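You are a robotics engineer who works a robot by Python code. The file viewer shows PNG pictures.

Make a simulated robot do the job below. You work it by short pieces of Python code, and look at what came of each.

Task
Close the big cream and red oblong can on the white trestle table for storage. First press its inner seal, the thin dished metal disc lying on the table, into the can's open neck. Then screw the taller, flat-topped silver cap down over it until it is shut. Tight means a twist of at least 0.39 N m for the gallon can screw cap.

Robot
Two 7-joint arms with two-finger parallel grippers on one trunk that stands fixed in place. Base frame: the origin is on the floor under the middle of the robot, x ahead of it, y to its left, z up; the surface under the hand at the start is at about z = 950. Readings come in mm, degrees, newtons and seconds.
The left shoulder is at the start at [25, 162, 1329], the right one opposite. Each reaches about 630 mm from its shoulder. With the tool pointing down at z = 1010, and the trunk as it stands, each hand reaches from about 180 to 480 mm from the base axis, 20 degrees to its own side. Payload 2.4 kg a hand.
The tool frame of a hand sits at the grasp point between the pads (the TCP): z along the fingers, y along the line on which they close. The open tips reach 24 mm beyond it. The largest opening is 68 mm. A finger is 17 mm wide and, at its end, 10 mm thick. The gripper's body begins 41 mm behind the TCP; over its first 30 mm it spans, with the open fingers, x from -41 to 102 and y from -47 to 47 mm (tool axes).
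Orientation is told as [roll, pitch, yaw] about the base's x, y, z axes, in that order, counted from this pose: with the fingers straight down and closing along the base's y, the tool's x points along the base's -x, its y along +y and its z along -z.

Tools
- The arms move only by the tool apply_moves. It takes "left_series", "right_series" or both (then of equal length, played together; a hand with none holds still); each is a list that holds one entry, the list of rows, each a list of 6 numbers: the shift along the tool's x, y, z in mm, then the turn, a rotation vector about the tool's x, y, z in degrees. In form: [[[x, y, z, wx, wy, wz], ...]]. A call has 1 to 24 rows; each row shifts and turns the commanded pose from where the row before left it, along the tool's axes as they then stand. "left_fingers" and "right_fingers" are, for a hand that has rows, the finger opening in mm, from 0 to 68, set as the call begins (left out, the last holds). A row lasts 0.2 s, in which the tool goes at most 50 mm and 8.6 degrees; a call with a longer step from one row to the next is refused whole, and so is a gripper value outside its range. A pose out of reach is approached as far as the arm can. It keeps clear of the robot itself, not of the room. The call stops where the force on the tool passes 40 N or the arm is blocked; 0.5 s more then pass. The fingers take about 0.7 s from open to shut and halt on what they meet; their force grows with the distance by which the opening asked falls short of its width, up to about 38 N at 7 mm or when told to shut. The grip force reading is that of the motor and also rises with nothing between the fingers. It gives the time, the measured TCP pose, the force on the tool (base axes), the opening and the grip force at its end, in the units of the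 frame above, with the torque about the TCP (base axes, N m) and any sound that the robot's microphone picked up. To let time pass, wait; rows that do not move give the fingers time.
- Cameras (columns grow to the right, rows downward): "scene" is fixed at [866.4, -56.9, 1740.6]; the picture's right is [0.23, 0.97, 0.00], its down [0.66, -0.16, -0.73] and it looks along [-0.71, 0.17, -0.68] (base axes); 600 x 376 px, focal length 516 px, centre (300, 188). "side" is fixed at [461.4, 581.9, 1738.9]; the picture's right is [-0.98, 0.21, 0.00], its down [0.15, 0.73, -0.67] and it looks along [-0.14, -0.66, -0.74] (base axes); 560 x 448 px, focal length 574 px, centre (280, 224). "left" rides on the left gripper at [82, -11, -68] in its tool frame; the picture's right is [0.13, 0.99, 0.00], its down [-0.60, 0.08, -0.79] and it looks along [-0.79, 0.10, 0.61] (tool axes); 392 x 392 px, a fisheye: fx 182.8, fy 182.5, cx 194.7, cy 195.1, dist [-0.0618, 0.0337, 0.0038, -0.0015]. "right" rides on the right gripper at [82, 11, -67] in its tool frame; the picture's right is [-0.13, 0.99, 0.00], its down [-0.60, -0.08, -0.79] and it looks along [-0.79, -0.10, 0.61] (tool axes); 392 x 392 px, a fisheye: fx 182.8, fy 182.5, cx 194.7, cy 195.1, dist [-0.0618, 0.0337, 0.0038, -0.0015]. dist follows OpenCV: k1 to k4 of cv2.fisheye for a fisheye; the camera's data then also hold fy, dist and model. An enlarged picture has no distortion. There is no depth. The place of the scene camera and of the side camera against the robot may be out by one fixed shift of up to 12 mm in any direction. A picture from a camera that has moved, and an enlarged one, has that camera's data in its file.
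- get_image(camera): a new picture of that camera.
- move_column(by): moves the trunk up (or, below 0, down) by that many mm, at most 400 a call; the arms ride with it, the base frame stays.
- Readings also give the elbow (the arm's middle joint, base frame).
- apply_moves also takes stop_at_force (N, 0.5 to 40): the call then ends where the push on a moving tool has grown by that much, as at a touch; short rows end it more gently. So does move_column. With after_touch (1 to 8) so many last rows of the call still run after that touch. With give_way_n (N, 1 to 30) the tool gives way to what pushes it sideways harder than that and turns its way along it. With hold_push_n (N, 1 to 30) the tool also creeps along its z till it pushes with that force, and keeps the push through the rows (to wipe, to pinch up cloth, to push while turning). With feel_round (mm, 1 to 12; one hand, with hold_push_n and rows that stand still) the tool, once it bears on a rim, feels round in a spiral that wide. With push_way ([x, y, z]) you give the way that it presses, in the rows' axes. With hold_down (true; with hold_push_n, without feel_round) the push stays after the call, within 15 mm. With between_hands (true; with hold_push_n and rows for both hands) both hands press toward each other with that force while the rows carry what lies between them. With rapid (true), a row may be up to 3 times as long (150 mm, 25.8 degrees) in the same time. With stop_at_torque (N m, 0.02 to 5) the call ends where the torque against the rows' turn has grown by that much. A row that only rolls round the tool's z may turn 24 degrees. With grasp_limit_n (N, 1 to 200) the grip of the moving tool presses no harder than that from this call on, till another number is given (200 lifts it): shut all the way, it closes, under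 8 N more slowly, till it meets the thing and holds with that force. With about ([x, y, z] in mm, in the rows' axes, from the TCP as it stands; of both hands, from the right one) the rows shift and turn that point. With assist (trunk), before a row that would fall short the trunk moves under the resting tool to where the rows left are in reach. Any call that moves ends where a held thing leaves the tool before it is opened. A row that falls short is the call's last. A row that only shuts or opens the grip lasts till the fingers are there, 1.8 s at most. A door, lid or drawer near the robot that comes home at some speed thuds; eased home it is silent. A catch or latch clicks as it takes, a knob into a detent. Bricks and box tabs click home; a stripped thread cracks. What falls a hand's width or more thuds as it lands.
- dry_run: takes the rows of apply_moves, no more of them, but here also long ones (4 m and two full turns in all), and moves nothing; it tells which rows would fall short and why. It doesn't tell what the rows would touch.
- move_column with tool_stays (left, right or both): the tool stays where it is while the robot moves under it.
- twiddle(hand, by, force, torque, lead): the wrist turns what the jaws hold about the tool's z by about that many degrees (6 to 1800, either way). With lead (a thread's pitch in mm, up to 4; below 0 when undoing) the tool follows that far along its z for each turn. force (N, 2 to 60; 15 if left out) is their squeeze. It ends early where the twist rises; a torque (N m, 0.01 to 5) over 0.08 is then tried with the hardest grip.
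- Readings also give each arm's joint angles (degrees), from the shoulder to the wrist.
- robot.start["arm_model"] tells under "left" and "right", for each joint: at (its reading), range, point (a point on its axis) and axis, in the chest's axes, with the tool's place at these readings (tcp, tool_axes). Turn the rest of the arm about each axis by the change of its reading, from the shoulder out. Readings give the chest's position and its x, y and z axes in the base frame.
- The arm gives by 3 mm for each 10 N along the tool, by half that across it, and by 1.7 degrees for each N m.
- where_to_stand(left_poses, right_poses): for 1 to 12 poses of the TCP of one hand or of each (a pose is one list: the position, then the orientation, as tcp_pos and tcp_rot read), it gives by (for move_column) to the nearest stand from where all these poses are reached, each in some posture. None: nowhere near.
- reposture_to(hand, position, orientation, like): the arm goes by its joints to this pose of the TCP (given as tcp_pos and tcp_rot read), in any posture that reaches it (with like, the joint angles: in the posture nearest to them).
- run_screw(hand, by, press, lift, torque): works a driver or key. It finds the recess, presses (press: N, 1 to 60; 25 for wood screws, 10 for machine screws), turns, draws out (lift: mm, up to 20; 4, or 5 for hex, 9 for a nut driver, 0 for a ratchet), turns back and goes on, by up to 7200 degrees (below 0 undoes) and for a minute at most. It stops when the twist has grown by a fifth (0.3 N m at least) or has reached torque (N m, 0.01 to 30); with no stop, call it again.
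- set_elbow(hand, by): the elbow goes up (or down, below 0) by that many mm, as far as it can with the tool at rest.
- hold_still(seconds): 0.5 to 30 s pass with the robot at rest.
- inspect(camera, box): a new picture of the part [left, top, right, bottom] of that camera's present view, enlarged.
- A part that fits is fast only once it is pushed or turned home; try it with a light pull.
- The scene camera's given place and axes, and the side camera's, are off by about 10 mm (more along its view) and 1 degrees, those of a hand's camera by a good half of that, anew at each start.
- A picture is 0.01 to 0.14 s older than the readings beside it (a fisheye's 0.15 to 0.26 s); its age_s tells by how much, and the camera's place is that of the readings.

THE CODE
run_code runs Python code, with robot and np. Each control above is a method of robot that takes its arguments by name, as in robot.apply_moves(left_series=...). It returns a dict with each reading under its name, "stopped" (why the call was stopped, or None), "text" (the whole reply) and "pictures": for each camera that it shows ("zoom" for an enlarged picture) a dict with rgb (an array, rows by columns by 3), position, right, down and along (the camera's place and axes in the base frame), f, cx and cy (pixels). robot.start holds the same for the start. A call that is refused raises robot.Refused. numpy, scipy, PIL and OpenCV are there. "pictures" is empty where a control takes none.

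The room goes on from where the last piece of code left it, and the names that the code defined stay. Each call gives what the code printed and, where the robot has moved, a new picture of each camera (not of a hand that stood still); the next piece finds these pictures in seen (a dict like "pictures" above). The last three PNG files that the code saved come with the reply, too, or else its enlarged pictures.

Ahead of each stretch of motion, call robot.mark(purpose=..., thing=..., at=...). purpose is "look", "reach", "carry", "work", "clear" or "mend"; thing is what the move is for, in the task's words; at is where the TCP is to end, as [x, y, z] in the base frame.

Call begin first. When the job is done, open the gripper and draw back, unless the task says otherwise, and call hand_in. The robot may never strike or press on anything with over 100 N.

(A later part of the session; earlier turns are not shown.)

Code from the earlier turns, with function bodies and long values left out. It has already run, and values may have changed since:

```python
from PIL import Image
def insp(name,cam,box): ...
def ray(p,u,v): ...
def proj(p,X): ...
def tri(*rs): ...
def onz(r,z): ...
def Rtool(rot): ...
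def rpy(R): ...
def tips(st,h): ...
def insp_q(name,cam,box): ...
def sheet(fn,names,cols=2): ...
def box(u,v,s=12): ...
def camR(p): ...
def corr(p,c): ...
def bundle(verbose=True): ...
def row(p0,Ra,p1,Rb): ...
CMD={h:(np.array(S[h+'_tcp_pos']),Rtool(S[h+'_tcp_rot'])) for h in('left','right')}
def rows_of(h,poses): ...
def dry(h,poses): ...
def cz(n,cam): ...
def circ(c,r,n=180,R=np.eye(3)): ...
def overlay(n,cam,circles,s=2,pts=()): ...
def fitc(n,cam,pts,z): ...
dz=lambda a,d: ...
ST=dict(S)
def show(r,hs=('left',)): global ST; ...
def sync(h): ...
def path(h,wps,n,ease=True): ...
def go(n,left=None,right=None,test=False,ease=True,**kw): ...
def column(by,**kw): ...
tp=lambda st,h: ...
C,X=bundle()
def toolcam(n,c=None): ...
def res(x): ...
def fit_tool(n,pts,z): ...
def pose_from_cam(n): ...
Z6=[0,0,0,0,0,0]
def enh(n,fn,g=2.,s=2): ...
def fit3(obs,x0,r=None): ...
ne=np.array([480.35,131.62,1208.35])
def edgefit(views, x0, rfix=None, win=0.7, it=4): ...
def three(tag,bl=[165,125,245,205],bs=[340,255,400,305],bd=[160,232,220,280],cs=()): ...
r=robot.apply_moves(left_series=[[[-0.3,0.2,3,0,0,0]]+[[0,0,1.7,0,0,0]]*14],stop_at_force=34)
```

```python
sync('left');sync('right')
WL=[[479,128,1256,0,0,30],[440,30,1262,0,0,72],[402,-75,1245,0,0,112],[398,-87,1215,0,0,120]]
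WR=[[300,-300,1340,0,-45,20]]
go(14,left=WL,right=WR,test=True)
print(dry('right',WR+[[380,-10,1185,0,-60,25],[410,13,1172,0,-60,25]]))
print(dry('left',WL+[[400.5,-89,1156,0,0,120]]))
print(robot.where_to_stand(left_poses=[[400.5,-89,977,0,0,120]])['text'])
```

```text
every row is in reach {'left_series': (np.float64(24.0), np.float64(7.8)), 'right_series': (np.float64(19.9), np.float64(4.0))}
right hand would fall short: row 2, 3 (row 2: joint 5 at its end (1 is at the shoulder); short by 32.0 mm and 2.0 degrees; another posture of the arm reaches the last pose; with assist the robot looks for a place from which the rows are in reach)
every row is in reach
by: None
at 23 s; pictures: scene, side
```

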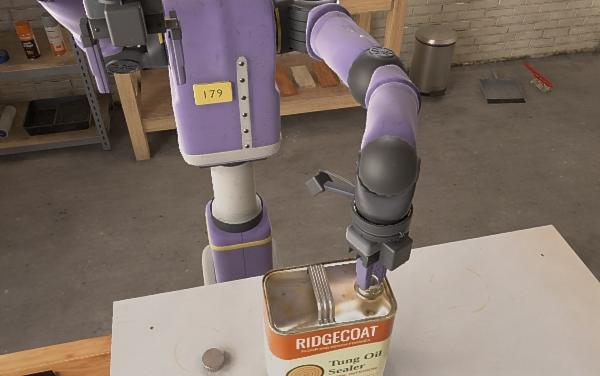

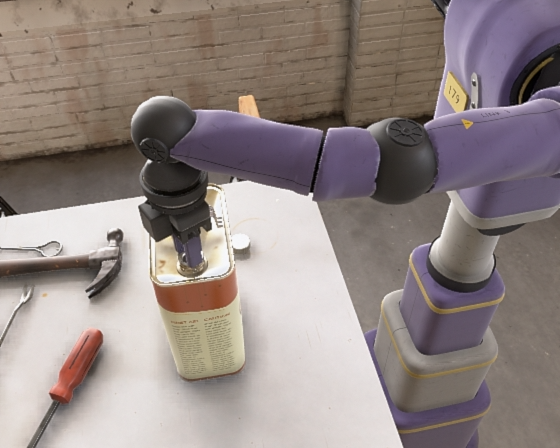

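```python
for pit,yaw in((-30,0),(-30,20),(-40,0),(-40,20),(-45,35),(-50,10),(-35,45),(-45,60)):
    zt=Rtool([0,pit,yaw])[:,2]; tip=np.array([426,20,1150]); t=tip-24*zt
    print(pit,yaw,dry('right',[[300,-300,1340,0,pit,yaw],[*(t-[30,15,-10]),0,pit,yaw],[*t,0,pit,yaw]]))
for yaw in (0,60,90,120): print(robot.where_to_stand(left_poses=[[400.5,-89,977,0,0,yaw]])['text'])
```

```text
-30 0 every row is in reach
-30 20 every row is in reach
-40 0 every row is in reach
-40 20 every row is in reach
-45 35 right hand would fall short: row 1, 2 (row 1: joint 7 at its end (1 is at the shoulder); short by 49.0 mm and 11.0 degrees; another posture of the arm reaches the last pose; with assist the robot looks for a place from which the rows are in reach)
-50 10 right hand would fall short: row 2 (row 2: joint 4 at its end (1 is at the shoulder); short by 254.0 mm and 0.0 degrees; another posture of the arm reaches the last pose; with assist the robot looks for a place from which the rows are in reach)
-35 45 right hand would fall short: row 1, 2 (row 1: joint 7 at its end (1 is at the shoulder); short by 66.0 mm and 15.0 degrees; another posture of the arm reaches the last pose; with assist the robot looks for a place from which the rows are in reach)
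-45 60 right hand would fall short: row 1, 2, 3 (row 1: joint 7 at its end (1 is at the shoulder); short by 94.0 mm and 29.0 degrees; another posture of the arm reaches the last pose; with assist the robot looks for a place from which the rows are in reach)
by: -200.0
by: None
by: None
by: None
at 23 s; pictures: scene, side
```

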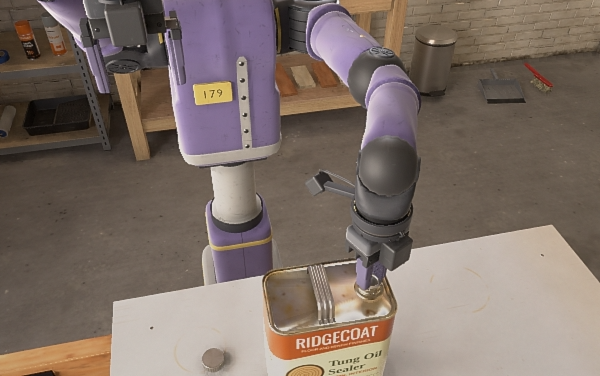

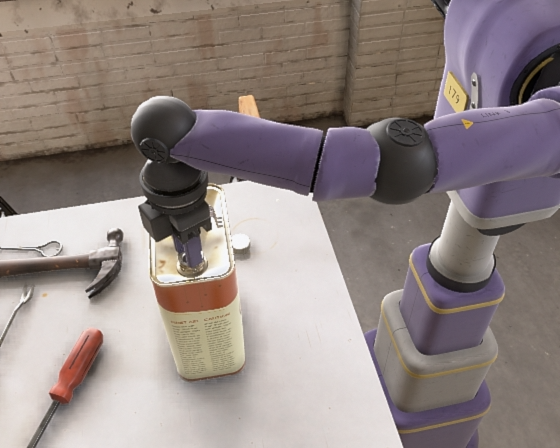

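```python
robot.mark(purpose='reach',thing='silver screw cap',at=[400.5,-89,977])
WR=[[300,-300,1340,0,-40,10]]
go(14,left=WL,right=WR,test=True)
r=robot.apply_moves(left_series=[[[0,0,-8,0,0,0]]]);show(r);sync('left')
go(14,left=WL,right=WR,left_fingers=52,right_fingers=0,grasp_limit_n=200)
insp_q('r2','scene',[340,255,400,305]);insp_q('r3','side',[160,232,220,280])
Image.fromarray(overlay('r2','scene',[])).save('s2.png');Image.fromarray(overlay('r3','side',[])).save('s3.png')
print(edgefit([(cz('r2','scene'),[(0,360)]),(cz('r3','side'),[(0,360)])],[480.3,131.5,1209.5,11.7]))
```

```text
every row is in reach {'left_series': (np.float64(24.0), np.float64(7.8)), 'right_series': (np.float64(19.9), np.float64(3.4))}
t 23.7 stopped None chest [10.2, -0.2, 1359.2]
left [478.2, 131.7, 1242.4] [0.2, 0.1, 25.1] F [-0.2, -0.3, 0.0] T [0.0, -0.02, 0.01] w 17.1 0.0 q [95.6, 13.8, -83.8, 37.2, -93.2, 98.0, -131.5]
  > left joints allow a turn about the tool's z of: [40.0, -300.0]
t 27.7 stopped None chest [9.9, -3.2, 1358.0]
left [397.5, -86.7, 1214.4] [0.2, 0.1, 119.6] F [-0.1, -0.1, 0.6] T [-0.03, 0.01, 0.0] w 52.0 0.1 q [91.9, -10.9, -84.4, 47.4, -92.8, 94.2, -2.1]
right [299.1, -300.0, 1340.2] [-0.1, -39.8, 9.9] F [0.2, 0.2, -0.2] T [-0.01, -0.02, -0.01] w 0.2 27.4 q [151.1, 98.3, -113.8, 127.8, -89.1, 85.9, -157.9]
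  > left joints allow a turn about the tool's z of: [170.0, -170.0]
  > right joints allow a turn about the tool's z of: [330.0, -10.0]
(array([ 480.3 ,  131.62, 1209.63,   11.67]), 180, np.float64(0.2445397136707932))
at 28 s; pictures: scene, right, left, side, s2.png, s3.png
```

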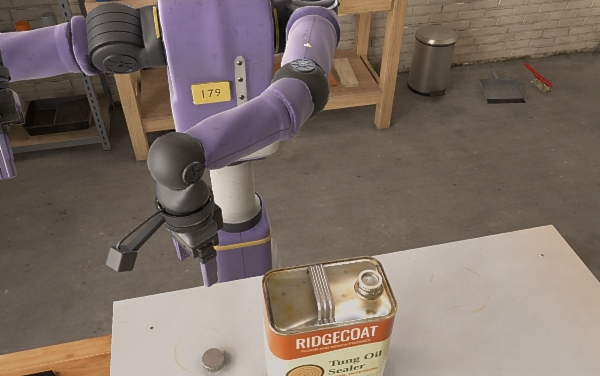

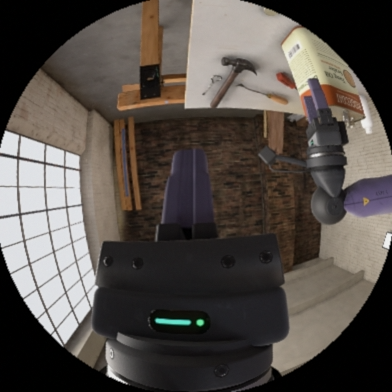

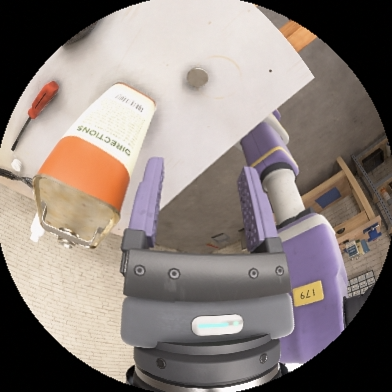

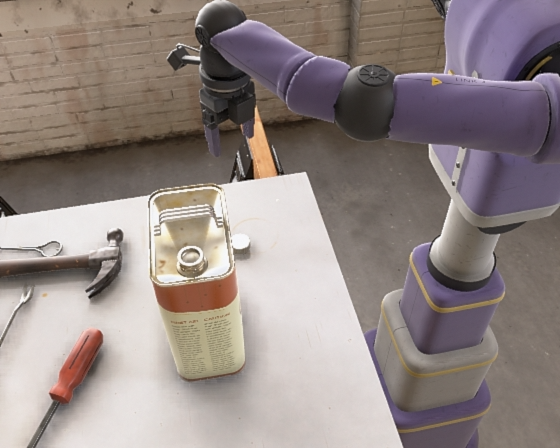

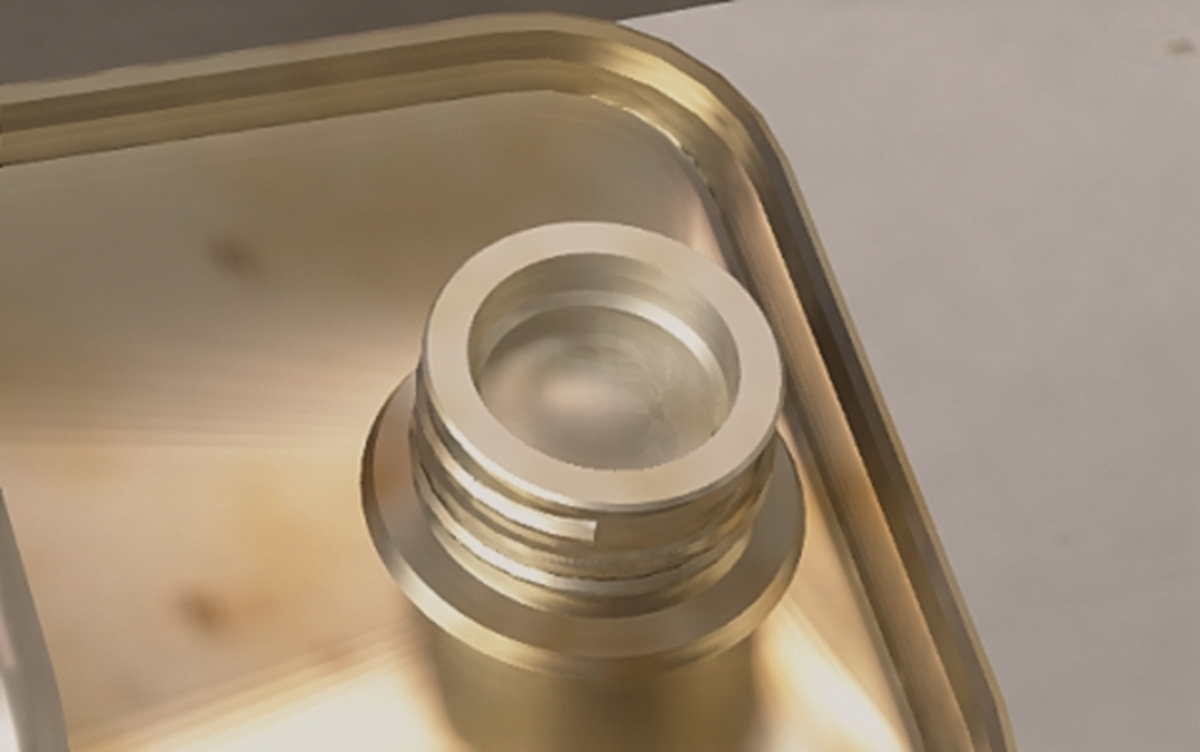

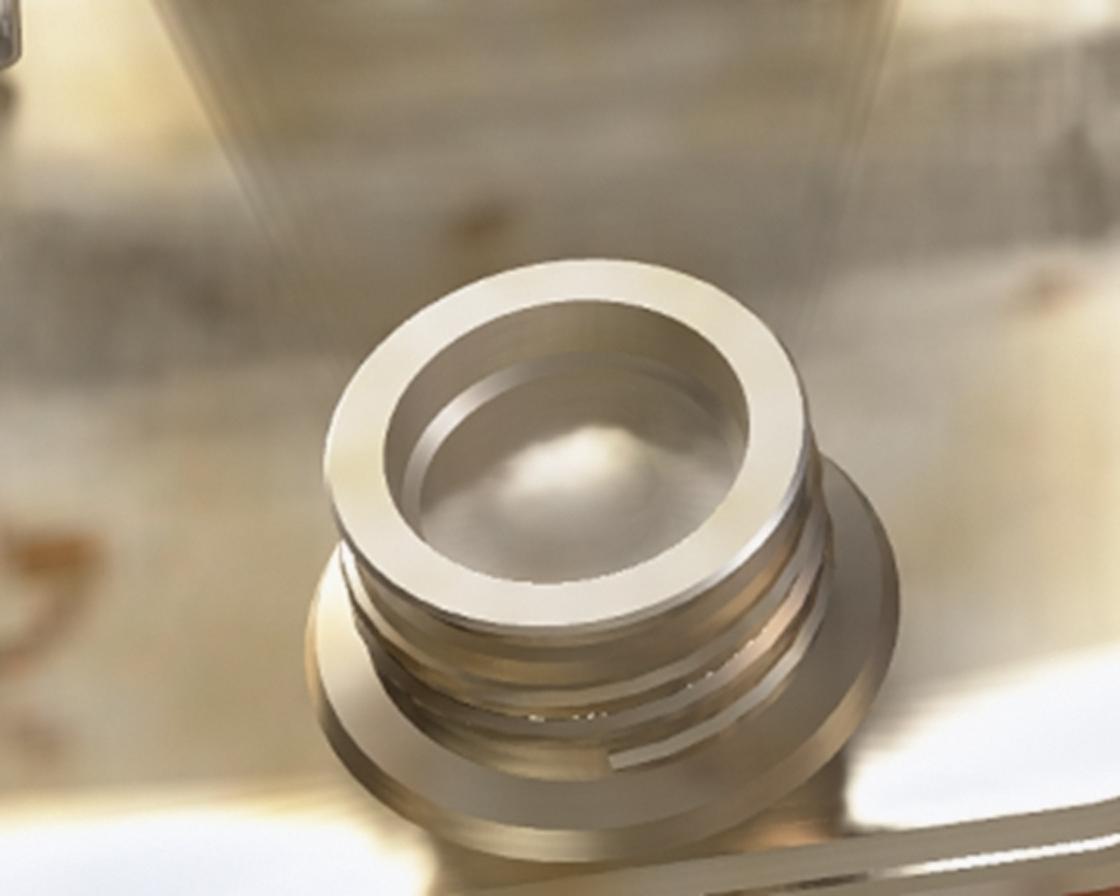

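```python
print(ST['left_elbow'],ST['right_elbow'])
column(-190);sync('left');sync('right')
S7=dict(ST)
ca=X['cap']
insp_q('t1','left',[168,105,232,169])
Image.fromarray(overlay('t1','left',[(ca,17.8),(dz(ca,-14),18.3)])).save('s1.png')
go(7,left=[[400.5,-89,997,0,0,120],[400.5,-89,977,0,0,120]],test=True)
```

```text
[253.0, 92.5, 1371.2] [27.2, -402.6, 1343.3]
t 30.9 stopped None chest [21.5, -1.8, 1169.5]
left [395.9, -85.2, 1024.9] [0.2, 0.0, 120.3] F [-0.1, 0.6, -0.2] T [0.0, -0.03, -0.01] w 52.0 0.0 q [96.6, -7.7, -87.8, 55.8, -88.9, 92.6, 3.8]
right [297.0, -300.1, 1152.5] [-0.1, -39.8, 9.9] F [0.0, -0.4, -0.1] T [0.02, 0.02, 0.03] w 0.2 27.1 q [88.8, 103.5, -53.8, 130.5, -82.3, 74.7, -159.1]
every row is in reach {'left_series': (np.float64(9.4), np.float64(0.1))}
at 31 s; pictures: scene, right, left, side, s1.png
```

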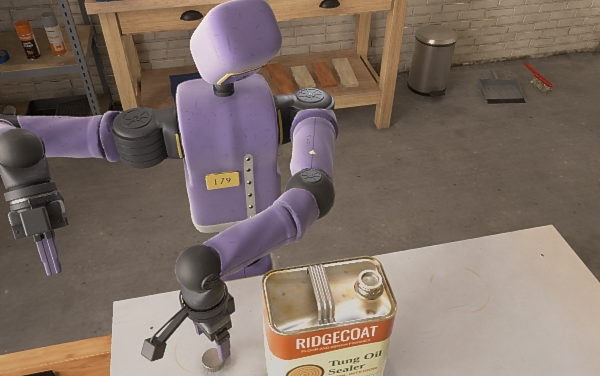

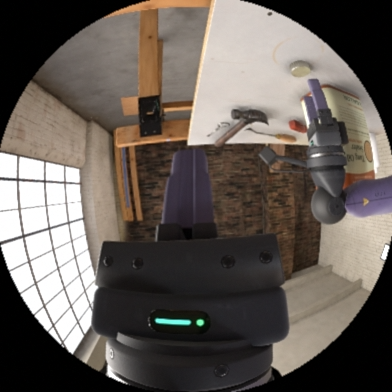

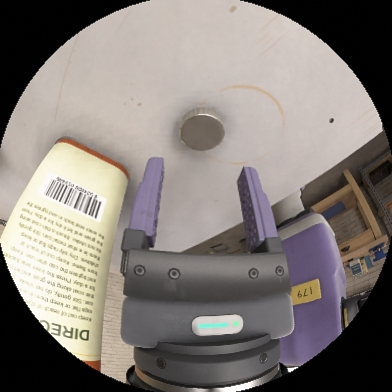

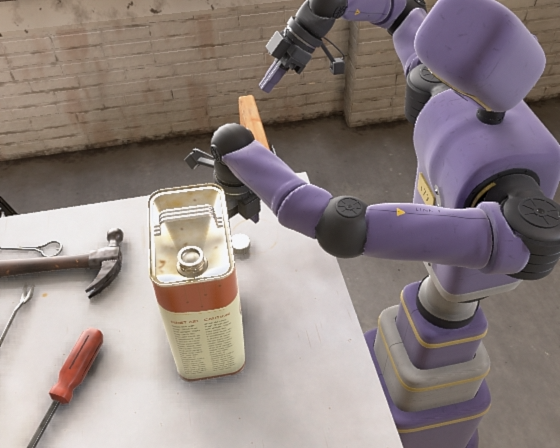

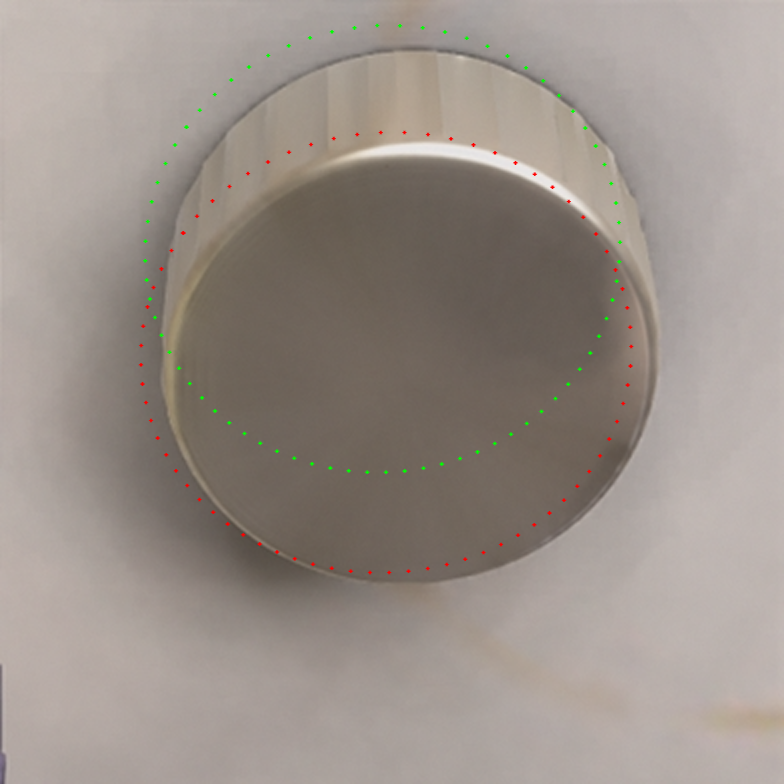

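```python
cp=np.array([(420,156),(647,360),(400,579),(177,365),(250,215),(590,230)])/2
for z in (59,60,61,62,63): print(z,fit_tool('t1',cp,z))
for z in (963,964,965): print(z,fitc('t1','left',cp,z)[0])
R=Rtool(S7['left_tcp_rot']); print(R.T@(ca-S7['left_tcp_pos'])); print(pose_from_cam('t1'))
for z in (963,964,965): print(z,onz(ray(cz('b3','side'),271,204),z),onz(ray(cz('a3','scene'),299,210),z))
```

```text
59 (array([ 6.21, -0.76, 17.05]), array([ 0.11,  0.02,  0.08, -0.2 ,  0.15, -0.17]))
60 (array([ 5.57, -0.63, 17.19]), array([ 0.11,  0.02,  0.08, -0.2 ,  0.16, -0.17]))
61 (array([ 4.92, -0.5 , 17.33]), array([ 0.11,  0.02,  0.08, -0.2 ,  0.16, -0.17]))
62 (array([ 4.28, -0.37, 17.47]), array([ 0.11,  0.03,  0.08, -0.2 ,  0.16, -0.18]))
63 (array([ 3.63, -0.24, 17.61]), array([ 0.11,  0.03,  0.09, -0.2 ,  0.16, -0.18]))
963 [398.15 -88.94  17.32]
964 [398.59 -89.42  17.18]
965 [399.03 -89.91  17.04]
[ 5.6  -2.3  61.38]
(array([ 394.88,  -85.14, 1024.39]), array([  0.21,   0.18, 120.18]))
963 [400.42 -89.32 963.  ] [400.26 -89.14 963.  ]
964 [400.5  -88.47 964.  ] [400.86 -89.1  964.  ]
965 [400.57 -87.61 965.  ] [401.45 -89.05 965.  ]
at 31 s; pictures: none, as the robot has not moved
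```

```python
robot.mark(purpose='reach',thing='silver screw cap',at=[399.2,-89,977.3])
r=robot.apply_moves(left_series=[[[1.5,-.3,6,0,0,0],[2.4,-.4,12,0,0,0],[1,-.1,13,0,0,0],[0,0,11,0,0,0],[0,0,5.4,0,0,0]]]);show(r)
insp_q('u1','left',[165,138,245,218]);enh('u1','s1.png',1.5)
```

```text
t 32.6 stopped None chest [21.7, -1.9, 1169.4]
left [401.3, -90.8, 975.9] [0.2, 0.0, 120.3] F [-0.5, 0.3, -0.2] T [0.0, 0.03, 0.0] w 52.0 0.1 q [90.9, -10.0, -91.2, 51.5, -92.0, 87.2, 1.7]
  > left joints allow a turn about the tool's z of: [170.0, -170.0]
at 33 s; pictures: scene, left, side, s1.png
```

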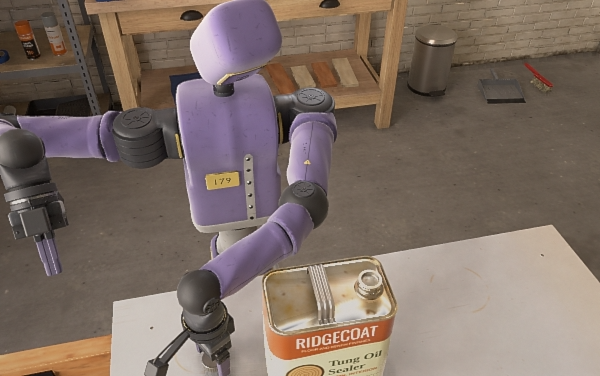

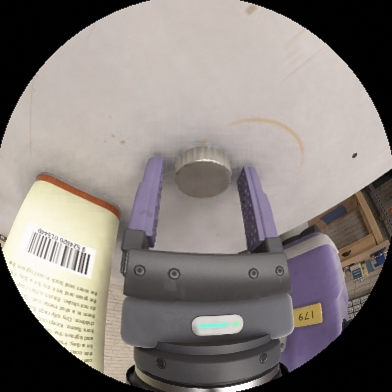

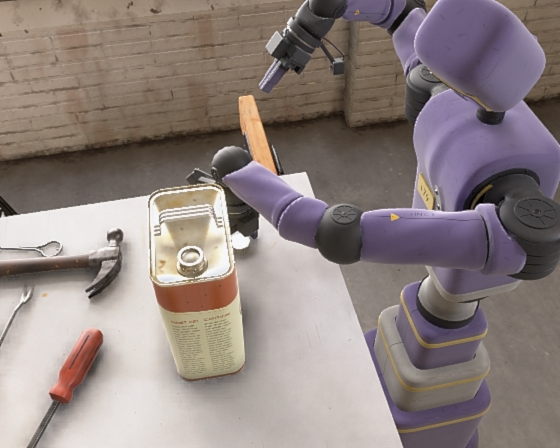

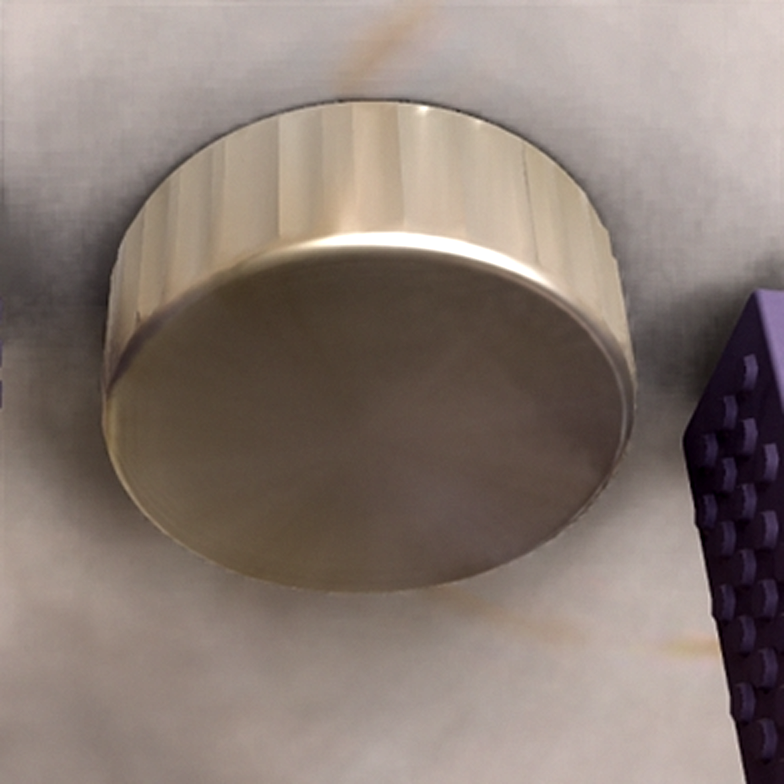

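```python
cp=np.array([(370,249),(621,410),(365,590),(116,420),(200,300),(550,294)])/2
for z in (11,12,13,14,15): print(z,fit_tool('u1',cp,z))
bp=np.array([(370,100),(200,149),(120,243),(520,140),(605,228),(280,113)])/2
for z in (25,26,27,28): print('bottom',z,fit_tool('u1',bp,z))
print(pose_from_cam('u1'))
S8=dict(ST)
insp_q('u2','scene',[190,338,240,376]);insp_q('u3','side',[216,218,271,262]);insp_q('u4','right',[280,45,325,90])
Image.fromarray(overlay('u2','scene',[(ca,17.3)],pts=tp(S8,'left'))).save('s1.png')
Image.fromarray(overlay('u3','side',[(ca,17.3)],pts=tp(S8,'left'))).save('s2.png')
Image.fromarray(overlay('u4','right',[(ca,17.3)],pts=tp(S8,'left'))).save('s3.png')
```

```text
11 (array([ 2.77, -0.62, 16.68]), array([ 0.09, -0.15,  0.06,  0.02, -0.14,  0.13]))
12 (array([ 1.66, -0.4 , 16.9 ]), array([ 0.09, -0.16,  0.06,  0.02, -0.14,  0.13]))
13 (array([ 0.55, -0.19, 17.13]), array([ 0.09, -0.16,  0.06,  0.02, -0.14,  0.13]))
14 (array([-0.56,  0.03, 17.35]), array([ 0.09, -0.16,  0.06,  0.02, -0.15,  0.13]))
15 (array([-1.67,  0.25, 17.58]), array([ 0.09, -0.16,  0.06,  0.02, -0.15,  0.14]))
bottom 25 (array([ 1.36, -0.53, 17.97]), array([ 0.08, -0.02, -0.01, -0.13,  0.06,  0.02]))
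bottom 26 (array([ 0.41, -0.34, 18.17]), array([ 0.08, -0.02, -0.01, -0.13,  0.06,  0.02]))
bottom 27 (array([-0.54, -0.16, 18.38]), array([ 0.08, -0.02, -0.01, -0.13,  0.06,  0.02]))
bottom 28 (array([-1.49,  0.02, 18.58]), array([ 0.09, -0.02, -0.01, -0.13,  0.06,  0.02]))
(array([399.8 , -89.49, 977.53]), array([  0.16,   0.14, 120.2 ]))
at 33 s; pictures: s1.png, s2.png, s3.png
```

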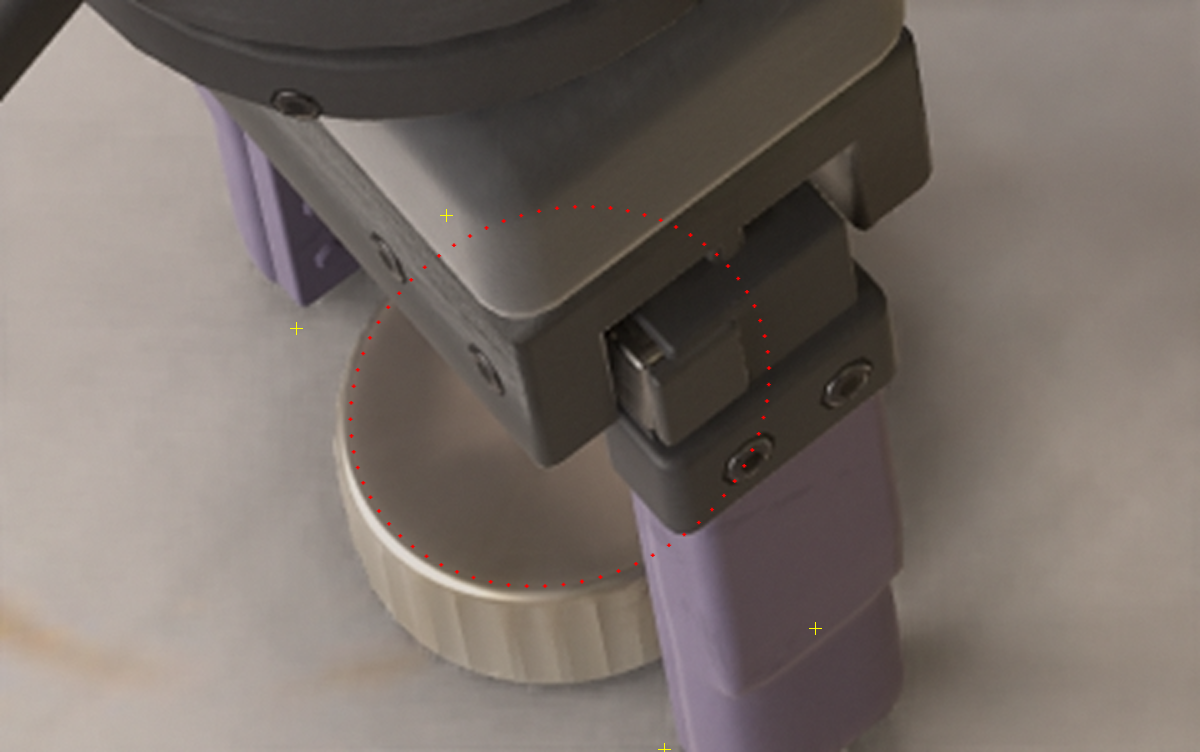

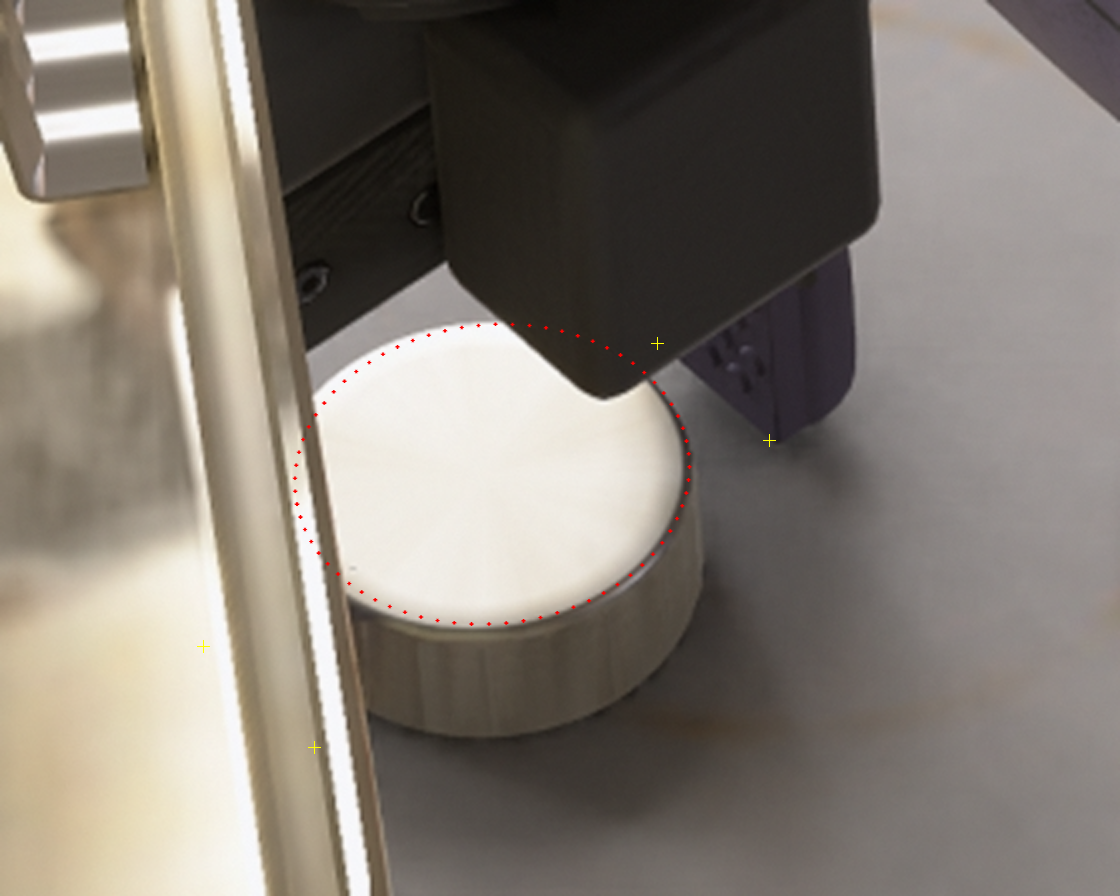

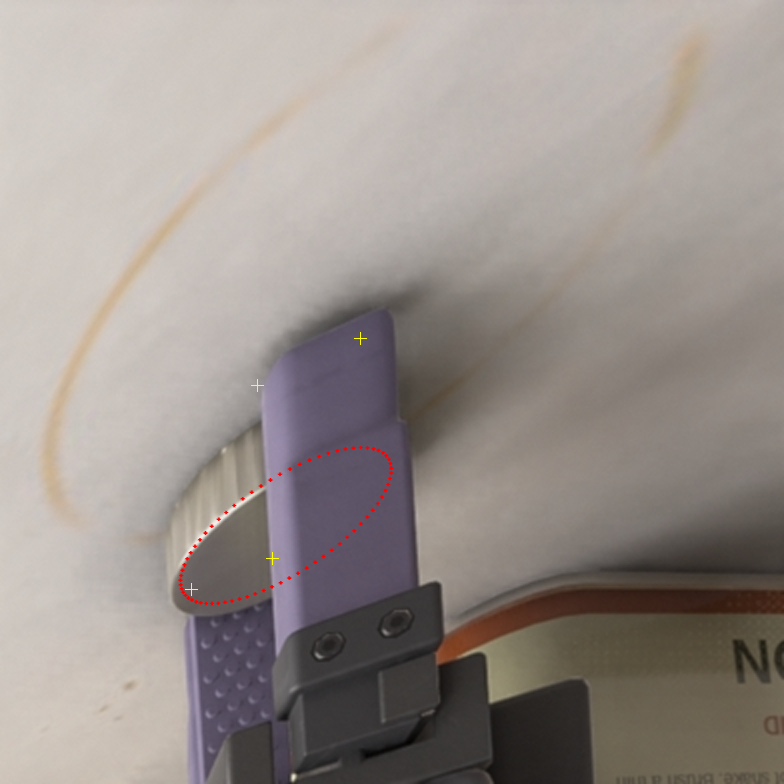

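```python
r=robot.apply_moves(left_series=[[Z6]],left_fingers=0,grasp_limit_n=24);show(r)
assert 32<r['left_gripper_width']<38.5
robot.mark(purpose='carry',thing='silver screw cap',at=[480.3,131.5,1249])
column(190);sync('left');sync('right')
WL=[[402,-78,1240,0,0,160],[432,5,1264,0,0,213],[472,110,1262,0,0,274],[480,131,1249,0,0,308]]
zt=Rtool([0,-40,10])[:,2]; tw=np.array([420,20,1145])-24*zt; print(tw)
WR=[[345,-120,1240,0,-40,10],[*(tw-[16,0,0]),0,-40,10]]
go(24,left=WL,right=WR,test=True)
insp_q('v1','left',[165,138,245,218]);enh('v1','s1.png',1.2)
```

```text
t 33.8 stopped None chest [21.8, -2.0, 1169.4]
left [400.4, -90.0, 976.4] [0.0, 0.2, 120.2] F [1.0, -0.5, -0.7] T [-0.01, -0.01, -0.02] w 35.9 21.6 q [90.9, -10.2, -91.3, 51.0, -92.1, 87.2, 1.5]
  > left joints allow a turn about the tool's z of: [170.0, -170.0]
t 36.9 stopped None chest [8.5, -4.9, 1358.5]
left [401.6, -92.0, 1165.6] [0.1, 0.2, 120.2] F [-0.5, 0.3, 0.0] T [0.01, -0.01, 0.01] w 36.0 20.9 q [88.6, -14.2, -93.8, 40.8, -89.0, 85.9, -4.8]
right [297.8, -299.6, 1340.0] [0.0, -39.8, 9.8] F [0.9, -0.3, 1.1] T [-0.01, 0.0, 0.02] w 0.2 27.1 q [58.8, 106.0, -33.4, 128.0, -80.5, 66.5, -159.7]
[ 404.81   17.32 1163.39]
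every row is in reach {'left_series': (np.float64(19.0), np.float64(8.5)), 'right_series': (np.float64(16.9), np.float64(0.0))}
at 37 s; pictures: scene, right, left, side, s1.png
```

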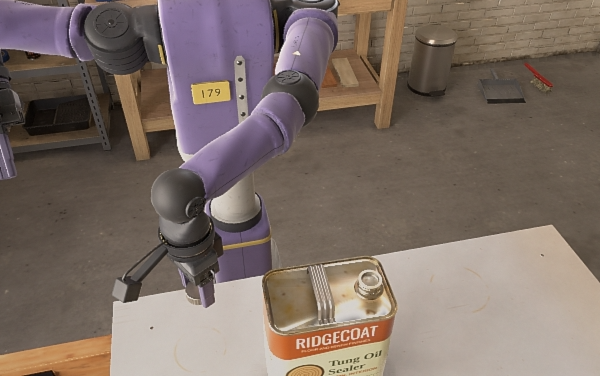

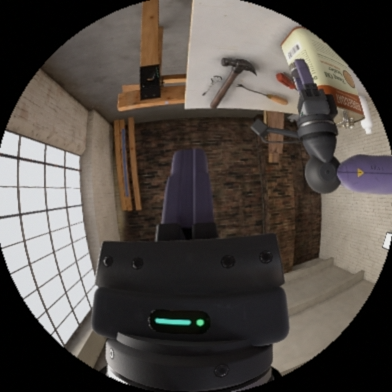

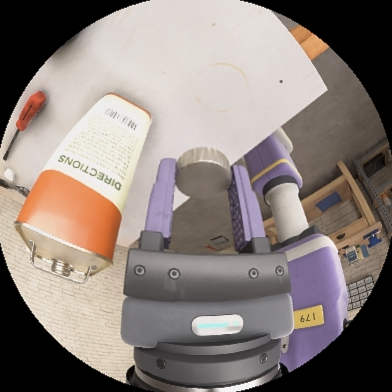

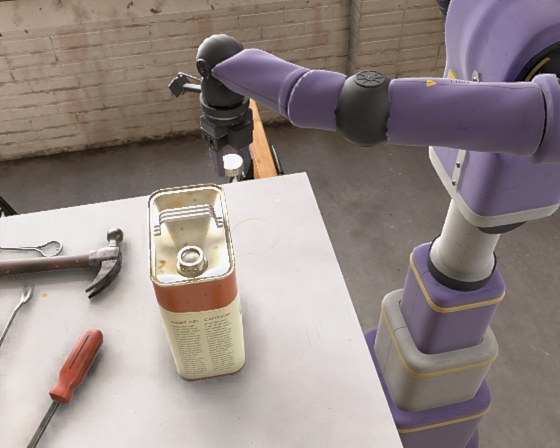

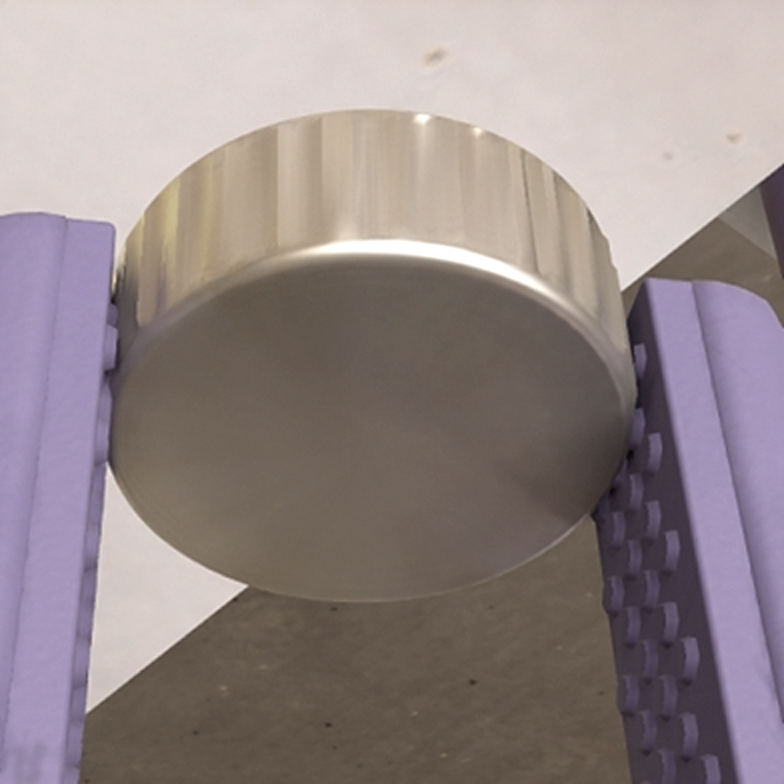

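```python
tw=tw+[0,6,-3]
WR=[[345,-130,1235,0,-40,10],[*(tw-[14,0,0]),0,-40,10]]
go(24,left=WL,right=WR)
S9=dict(ST)
ne=np.array([480.3,131.6,1209.63])
insp_q('w1','left',[160,115,250,205]);insp_q('w2','scene',[335,245,405,305]);insp_q('w3','side',[155,225,225,281])
Image.fromarray(overlay('w1','left',[])).save('s1.png')
Image.fromarray(overlay('w2','scene',[(dz(ne,26.5),17.2),(dz(ne,13),18.25)])).save('s2.png')
Image.fromarray(overlay('w3','side',[(dz(ne,26.5),17.2),(dz(ne,13),18.25)])).save('s3.png')
print(pose_from_cam('w1'))
```

```text
t 42.8 stopped None chest [11.0, 0.3, 1358.9]
left [482.2, 136.0, 1251.4] [-0.2, 0.1, -52.4] F [0.4, -0.4, -1.3] T [0.03, 0.02, 0.0] w 36.0 20.7 q [99.6, 11.4, -93.9, 31.1, -83.8, 96.1, 147.3]
right [389.9, 23.2, 1161.7] [-0.1, -39.8, 9.9] F [-0.5, -0.1, 0.9] T [-0.01, -0.01, 0.0] w 0.2 27.1 q [61.7, 17.2, -74.6, 108.3, -153.6, 90.7, -110.7]
  > left joints allow a turn about the tool's z of: [320.0, -20.0]
  > right joints allow a turn about the tool's z of: [290.0, -120.0]
(array([ 483.73,  136.09, 1251.75]), array([ -0.19,   0.15, -52.35]))
at 43 s; pictures: scene, right, left, side, s1.png, s2.png, s3.png
```

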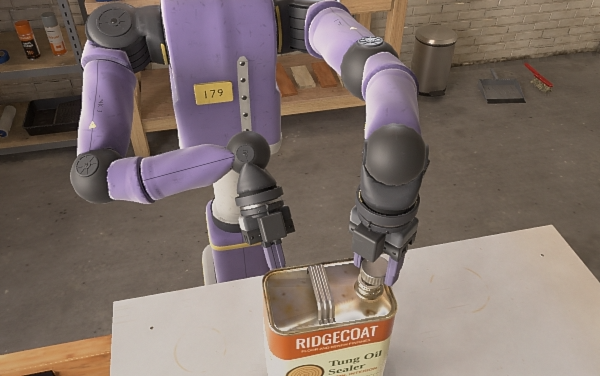

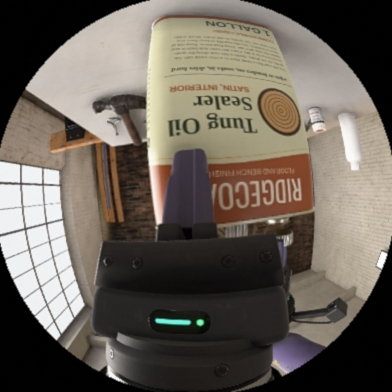

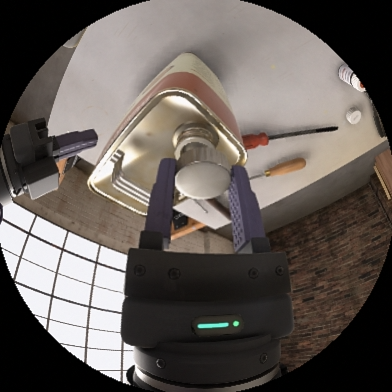

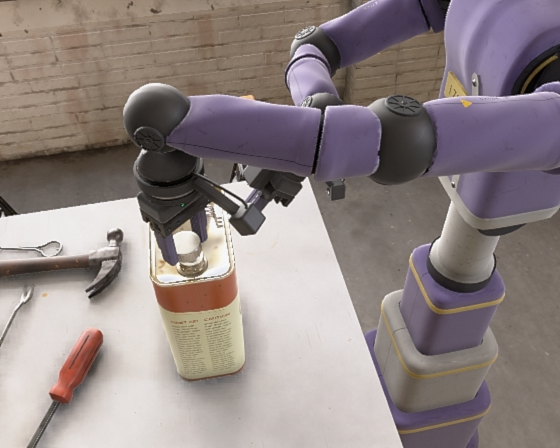

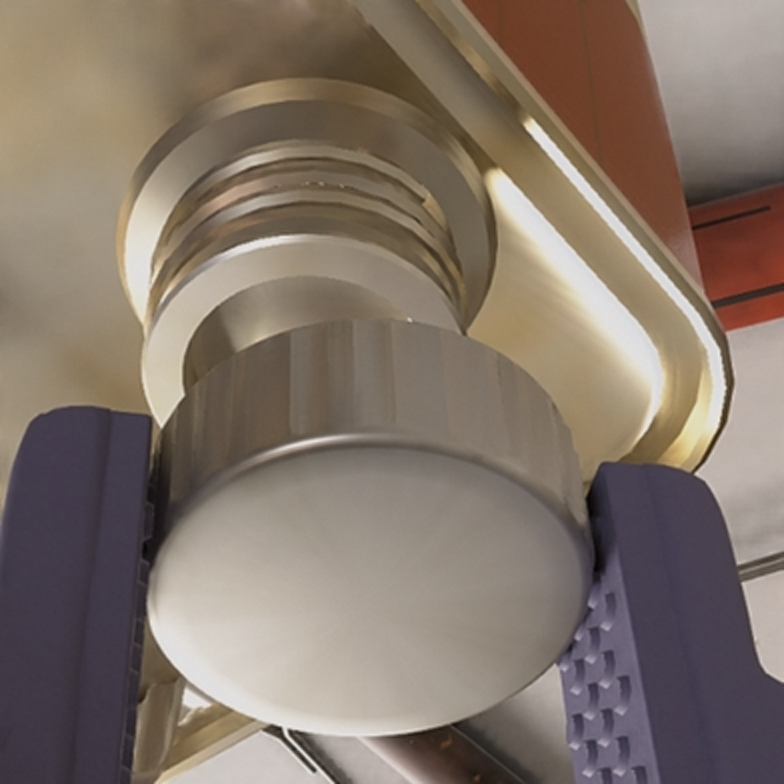

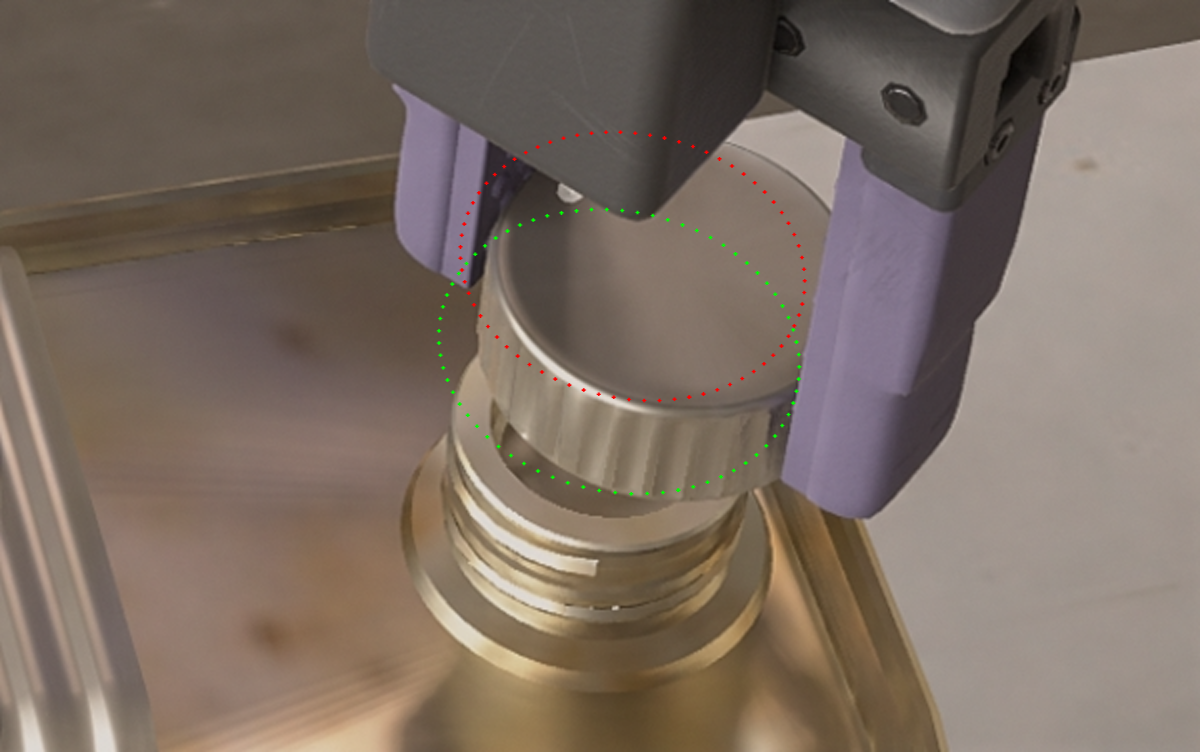

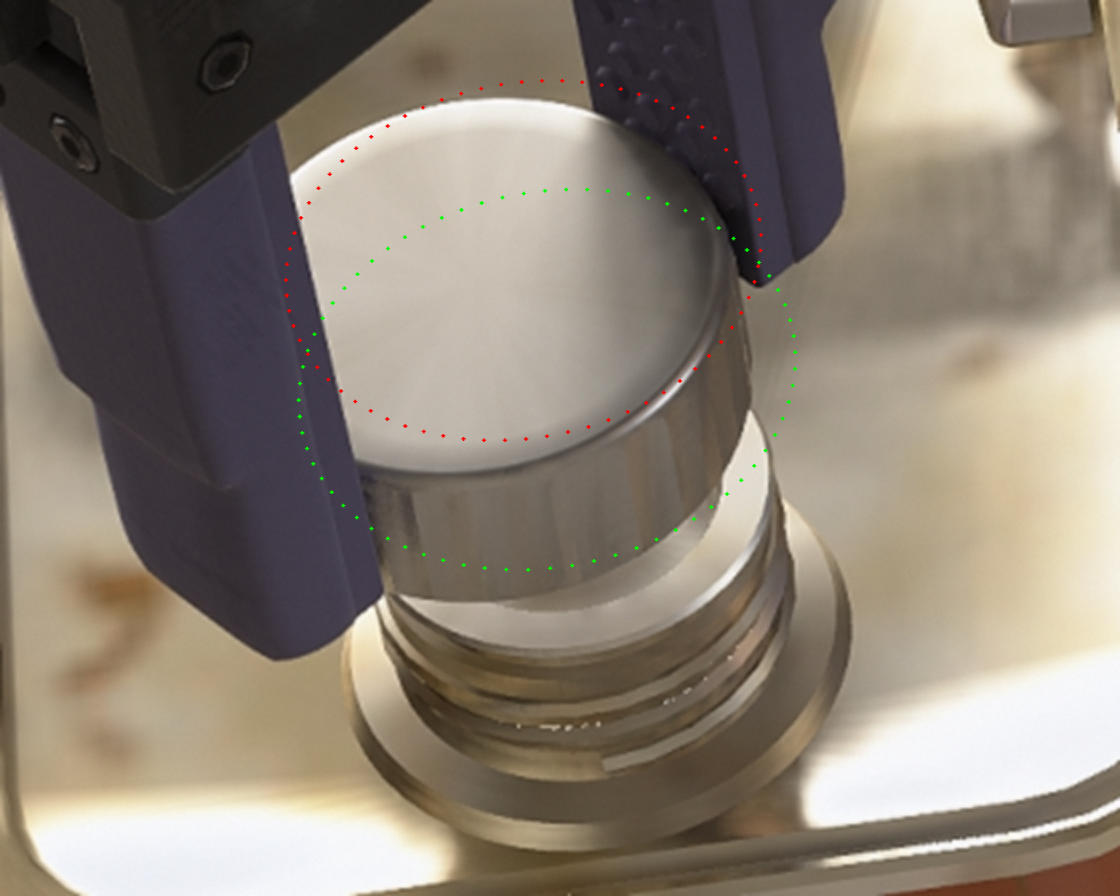

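```python
bo=[('w2','scene',np.array([(500,407),(550,461),(620,492),(680,500),(740,494)])/2),('w3','side',np.array([(400,594),(470,602),(560,590),(650,552),(720,486),(748,420)])/2)]
print(fit3(bo,[483,136,1225],r=18.25))
sp=np.array([(305,275),(215,310),(184,375),(380,297),(255,284)])/2
for z in (41,42,43): print(z,fit_tool('w1',sp,z))
bp=np.array([(375,319),(240,355),(180,405),(500,352),(565,420)])/2
for z in (26,27): print('bottom',z,fit_tool('w1',bp,z))
base=np.array([(310,78),(117,235),(497,235),(170,130),(440,124)])/2
for z in (59,60,61): print('base',z,fit_tool('w1',base,z))
c=fit3(bo,[483,136,1225],r=18.25)[0]; R=Rtool(S9['left_tcp_rot']); print(R.T@(ne-c[:3]))
```

```text
(array([ 483.5 ,  135.22, 1224.26,   12.  ]), np.float64(0.2606723435531926))
41 (array([-0.96, -5.  , 11.18]), array([ 0.09, -0.14,  0.05, -0.05,  0.05]))
42 (array([-1.78, -4.89, 11.28]), array([ 0.09, -0.15,  0.05, -0.05,  0.05]))
43 (array([-2.61, -4.78, 11.39]), array([ 0.09, -0.15,  0.05, -0.05,  0.05]))
bottom 26 (array([-0.15,  0.1 , 17.99]), array([ 0.07, -0.12,  0.06, -0.01, -0.01]))
bottom 27 (array([-1.11,  0.29, 18.19]), array([ 0.07, -0.12,  0.06, -0.01, -0.01]))
base 59 (array([-0.8 , -4.83, 18.98]), array([ 0.03,  0.04, -0.03, -0.07,  0.03]))
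base 60 (array([-1.5 , -4.73, 19.13]), array([ 0.03,  0.04, -0.03, -0.07,  0.03]))
base 61 (array([-2.21, -4.64, 19.29]), array([ 0.03,  0.04, -0.03, -0.07,  0.03]))
[-0.94 -4.7  14.64]
at 43 s; pictures: none, as the robot has not moved
```

```python
sync('left');sync('right')
robot.mark(purpose='carry',thing='silver screw cap',at=[480,131.6,1239])
Rr=CMD['right'][1]
rr=lambda d:[*(Rr.T@np.array([d,0,0.])),0,0,0]
r=robot.apply_moves(left_series=[[[-0.5,-2.2,3,0,0,0],[-0.4,-2.0,4.5,0,0,0],[-0.1,-0.65,4.5,0,0,0]]],right_series=[[rr(4),rr(5),rr(3)]]);show(r,('left','right'))
S10=dict(ST)
three('x',bl=[160,115,250,205],bs=[335,245,405,305],bd=[155,225,225,281],cs=[(dz(ne,16.2),17.2),(dz(ne,2.7),18.25)])
```

```text
t 44.6 stopped None chest [9.9, -0.0, 1359.0]
left [476.1, 128.5, 1238.7] [-0.1, 0.1, -52.5] F [-0.5, -0.2, 0.0] T [0.01, -0.02, 0.01] w 36.0 21.5 q [98.3, 15.1, -93.9, 40.4, -83.9, 94.1, 152.9]
right [401.3, 22.6, 1161.8] [0.0, -39.8, 10.1] F [-2.7, -0.7, -0.9] T [0.0, 0.05, -0.06] w 0.2 26.7 q [62.6, 16.7, -74.2, 104.7, -152.6, 88.3, -112.4]
  > left joints allow a turn about the tool's z of: [320.0, -20.0]
  > right joints allow a turn about the tool's z of: [300.0, -120.0]
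at 45 s; pictures: scene, right, left, side, s1.png, s2.png, s3.png
```

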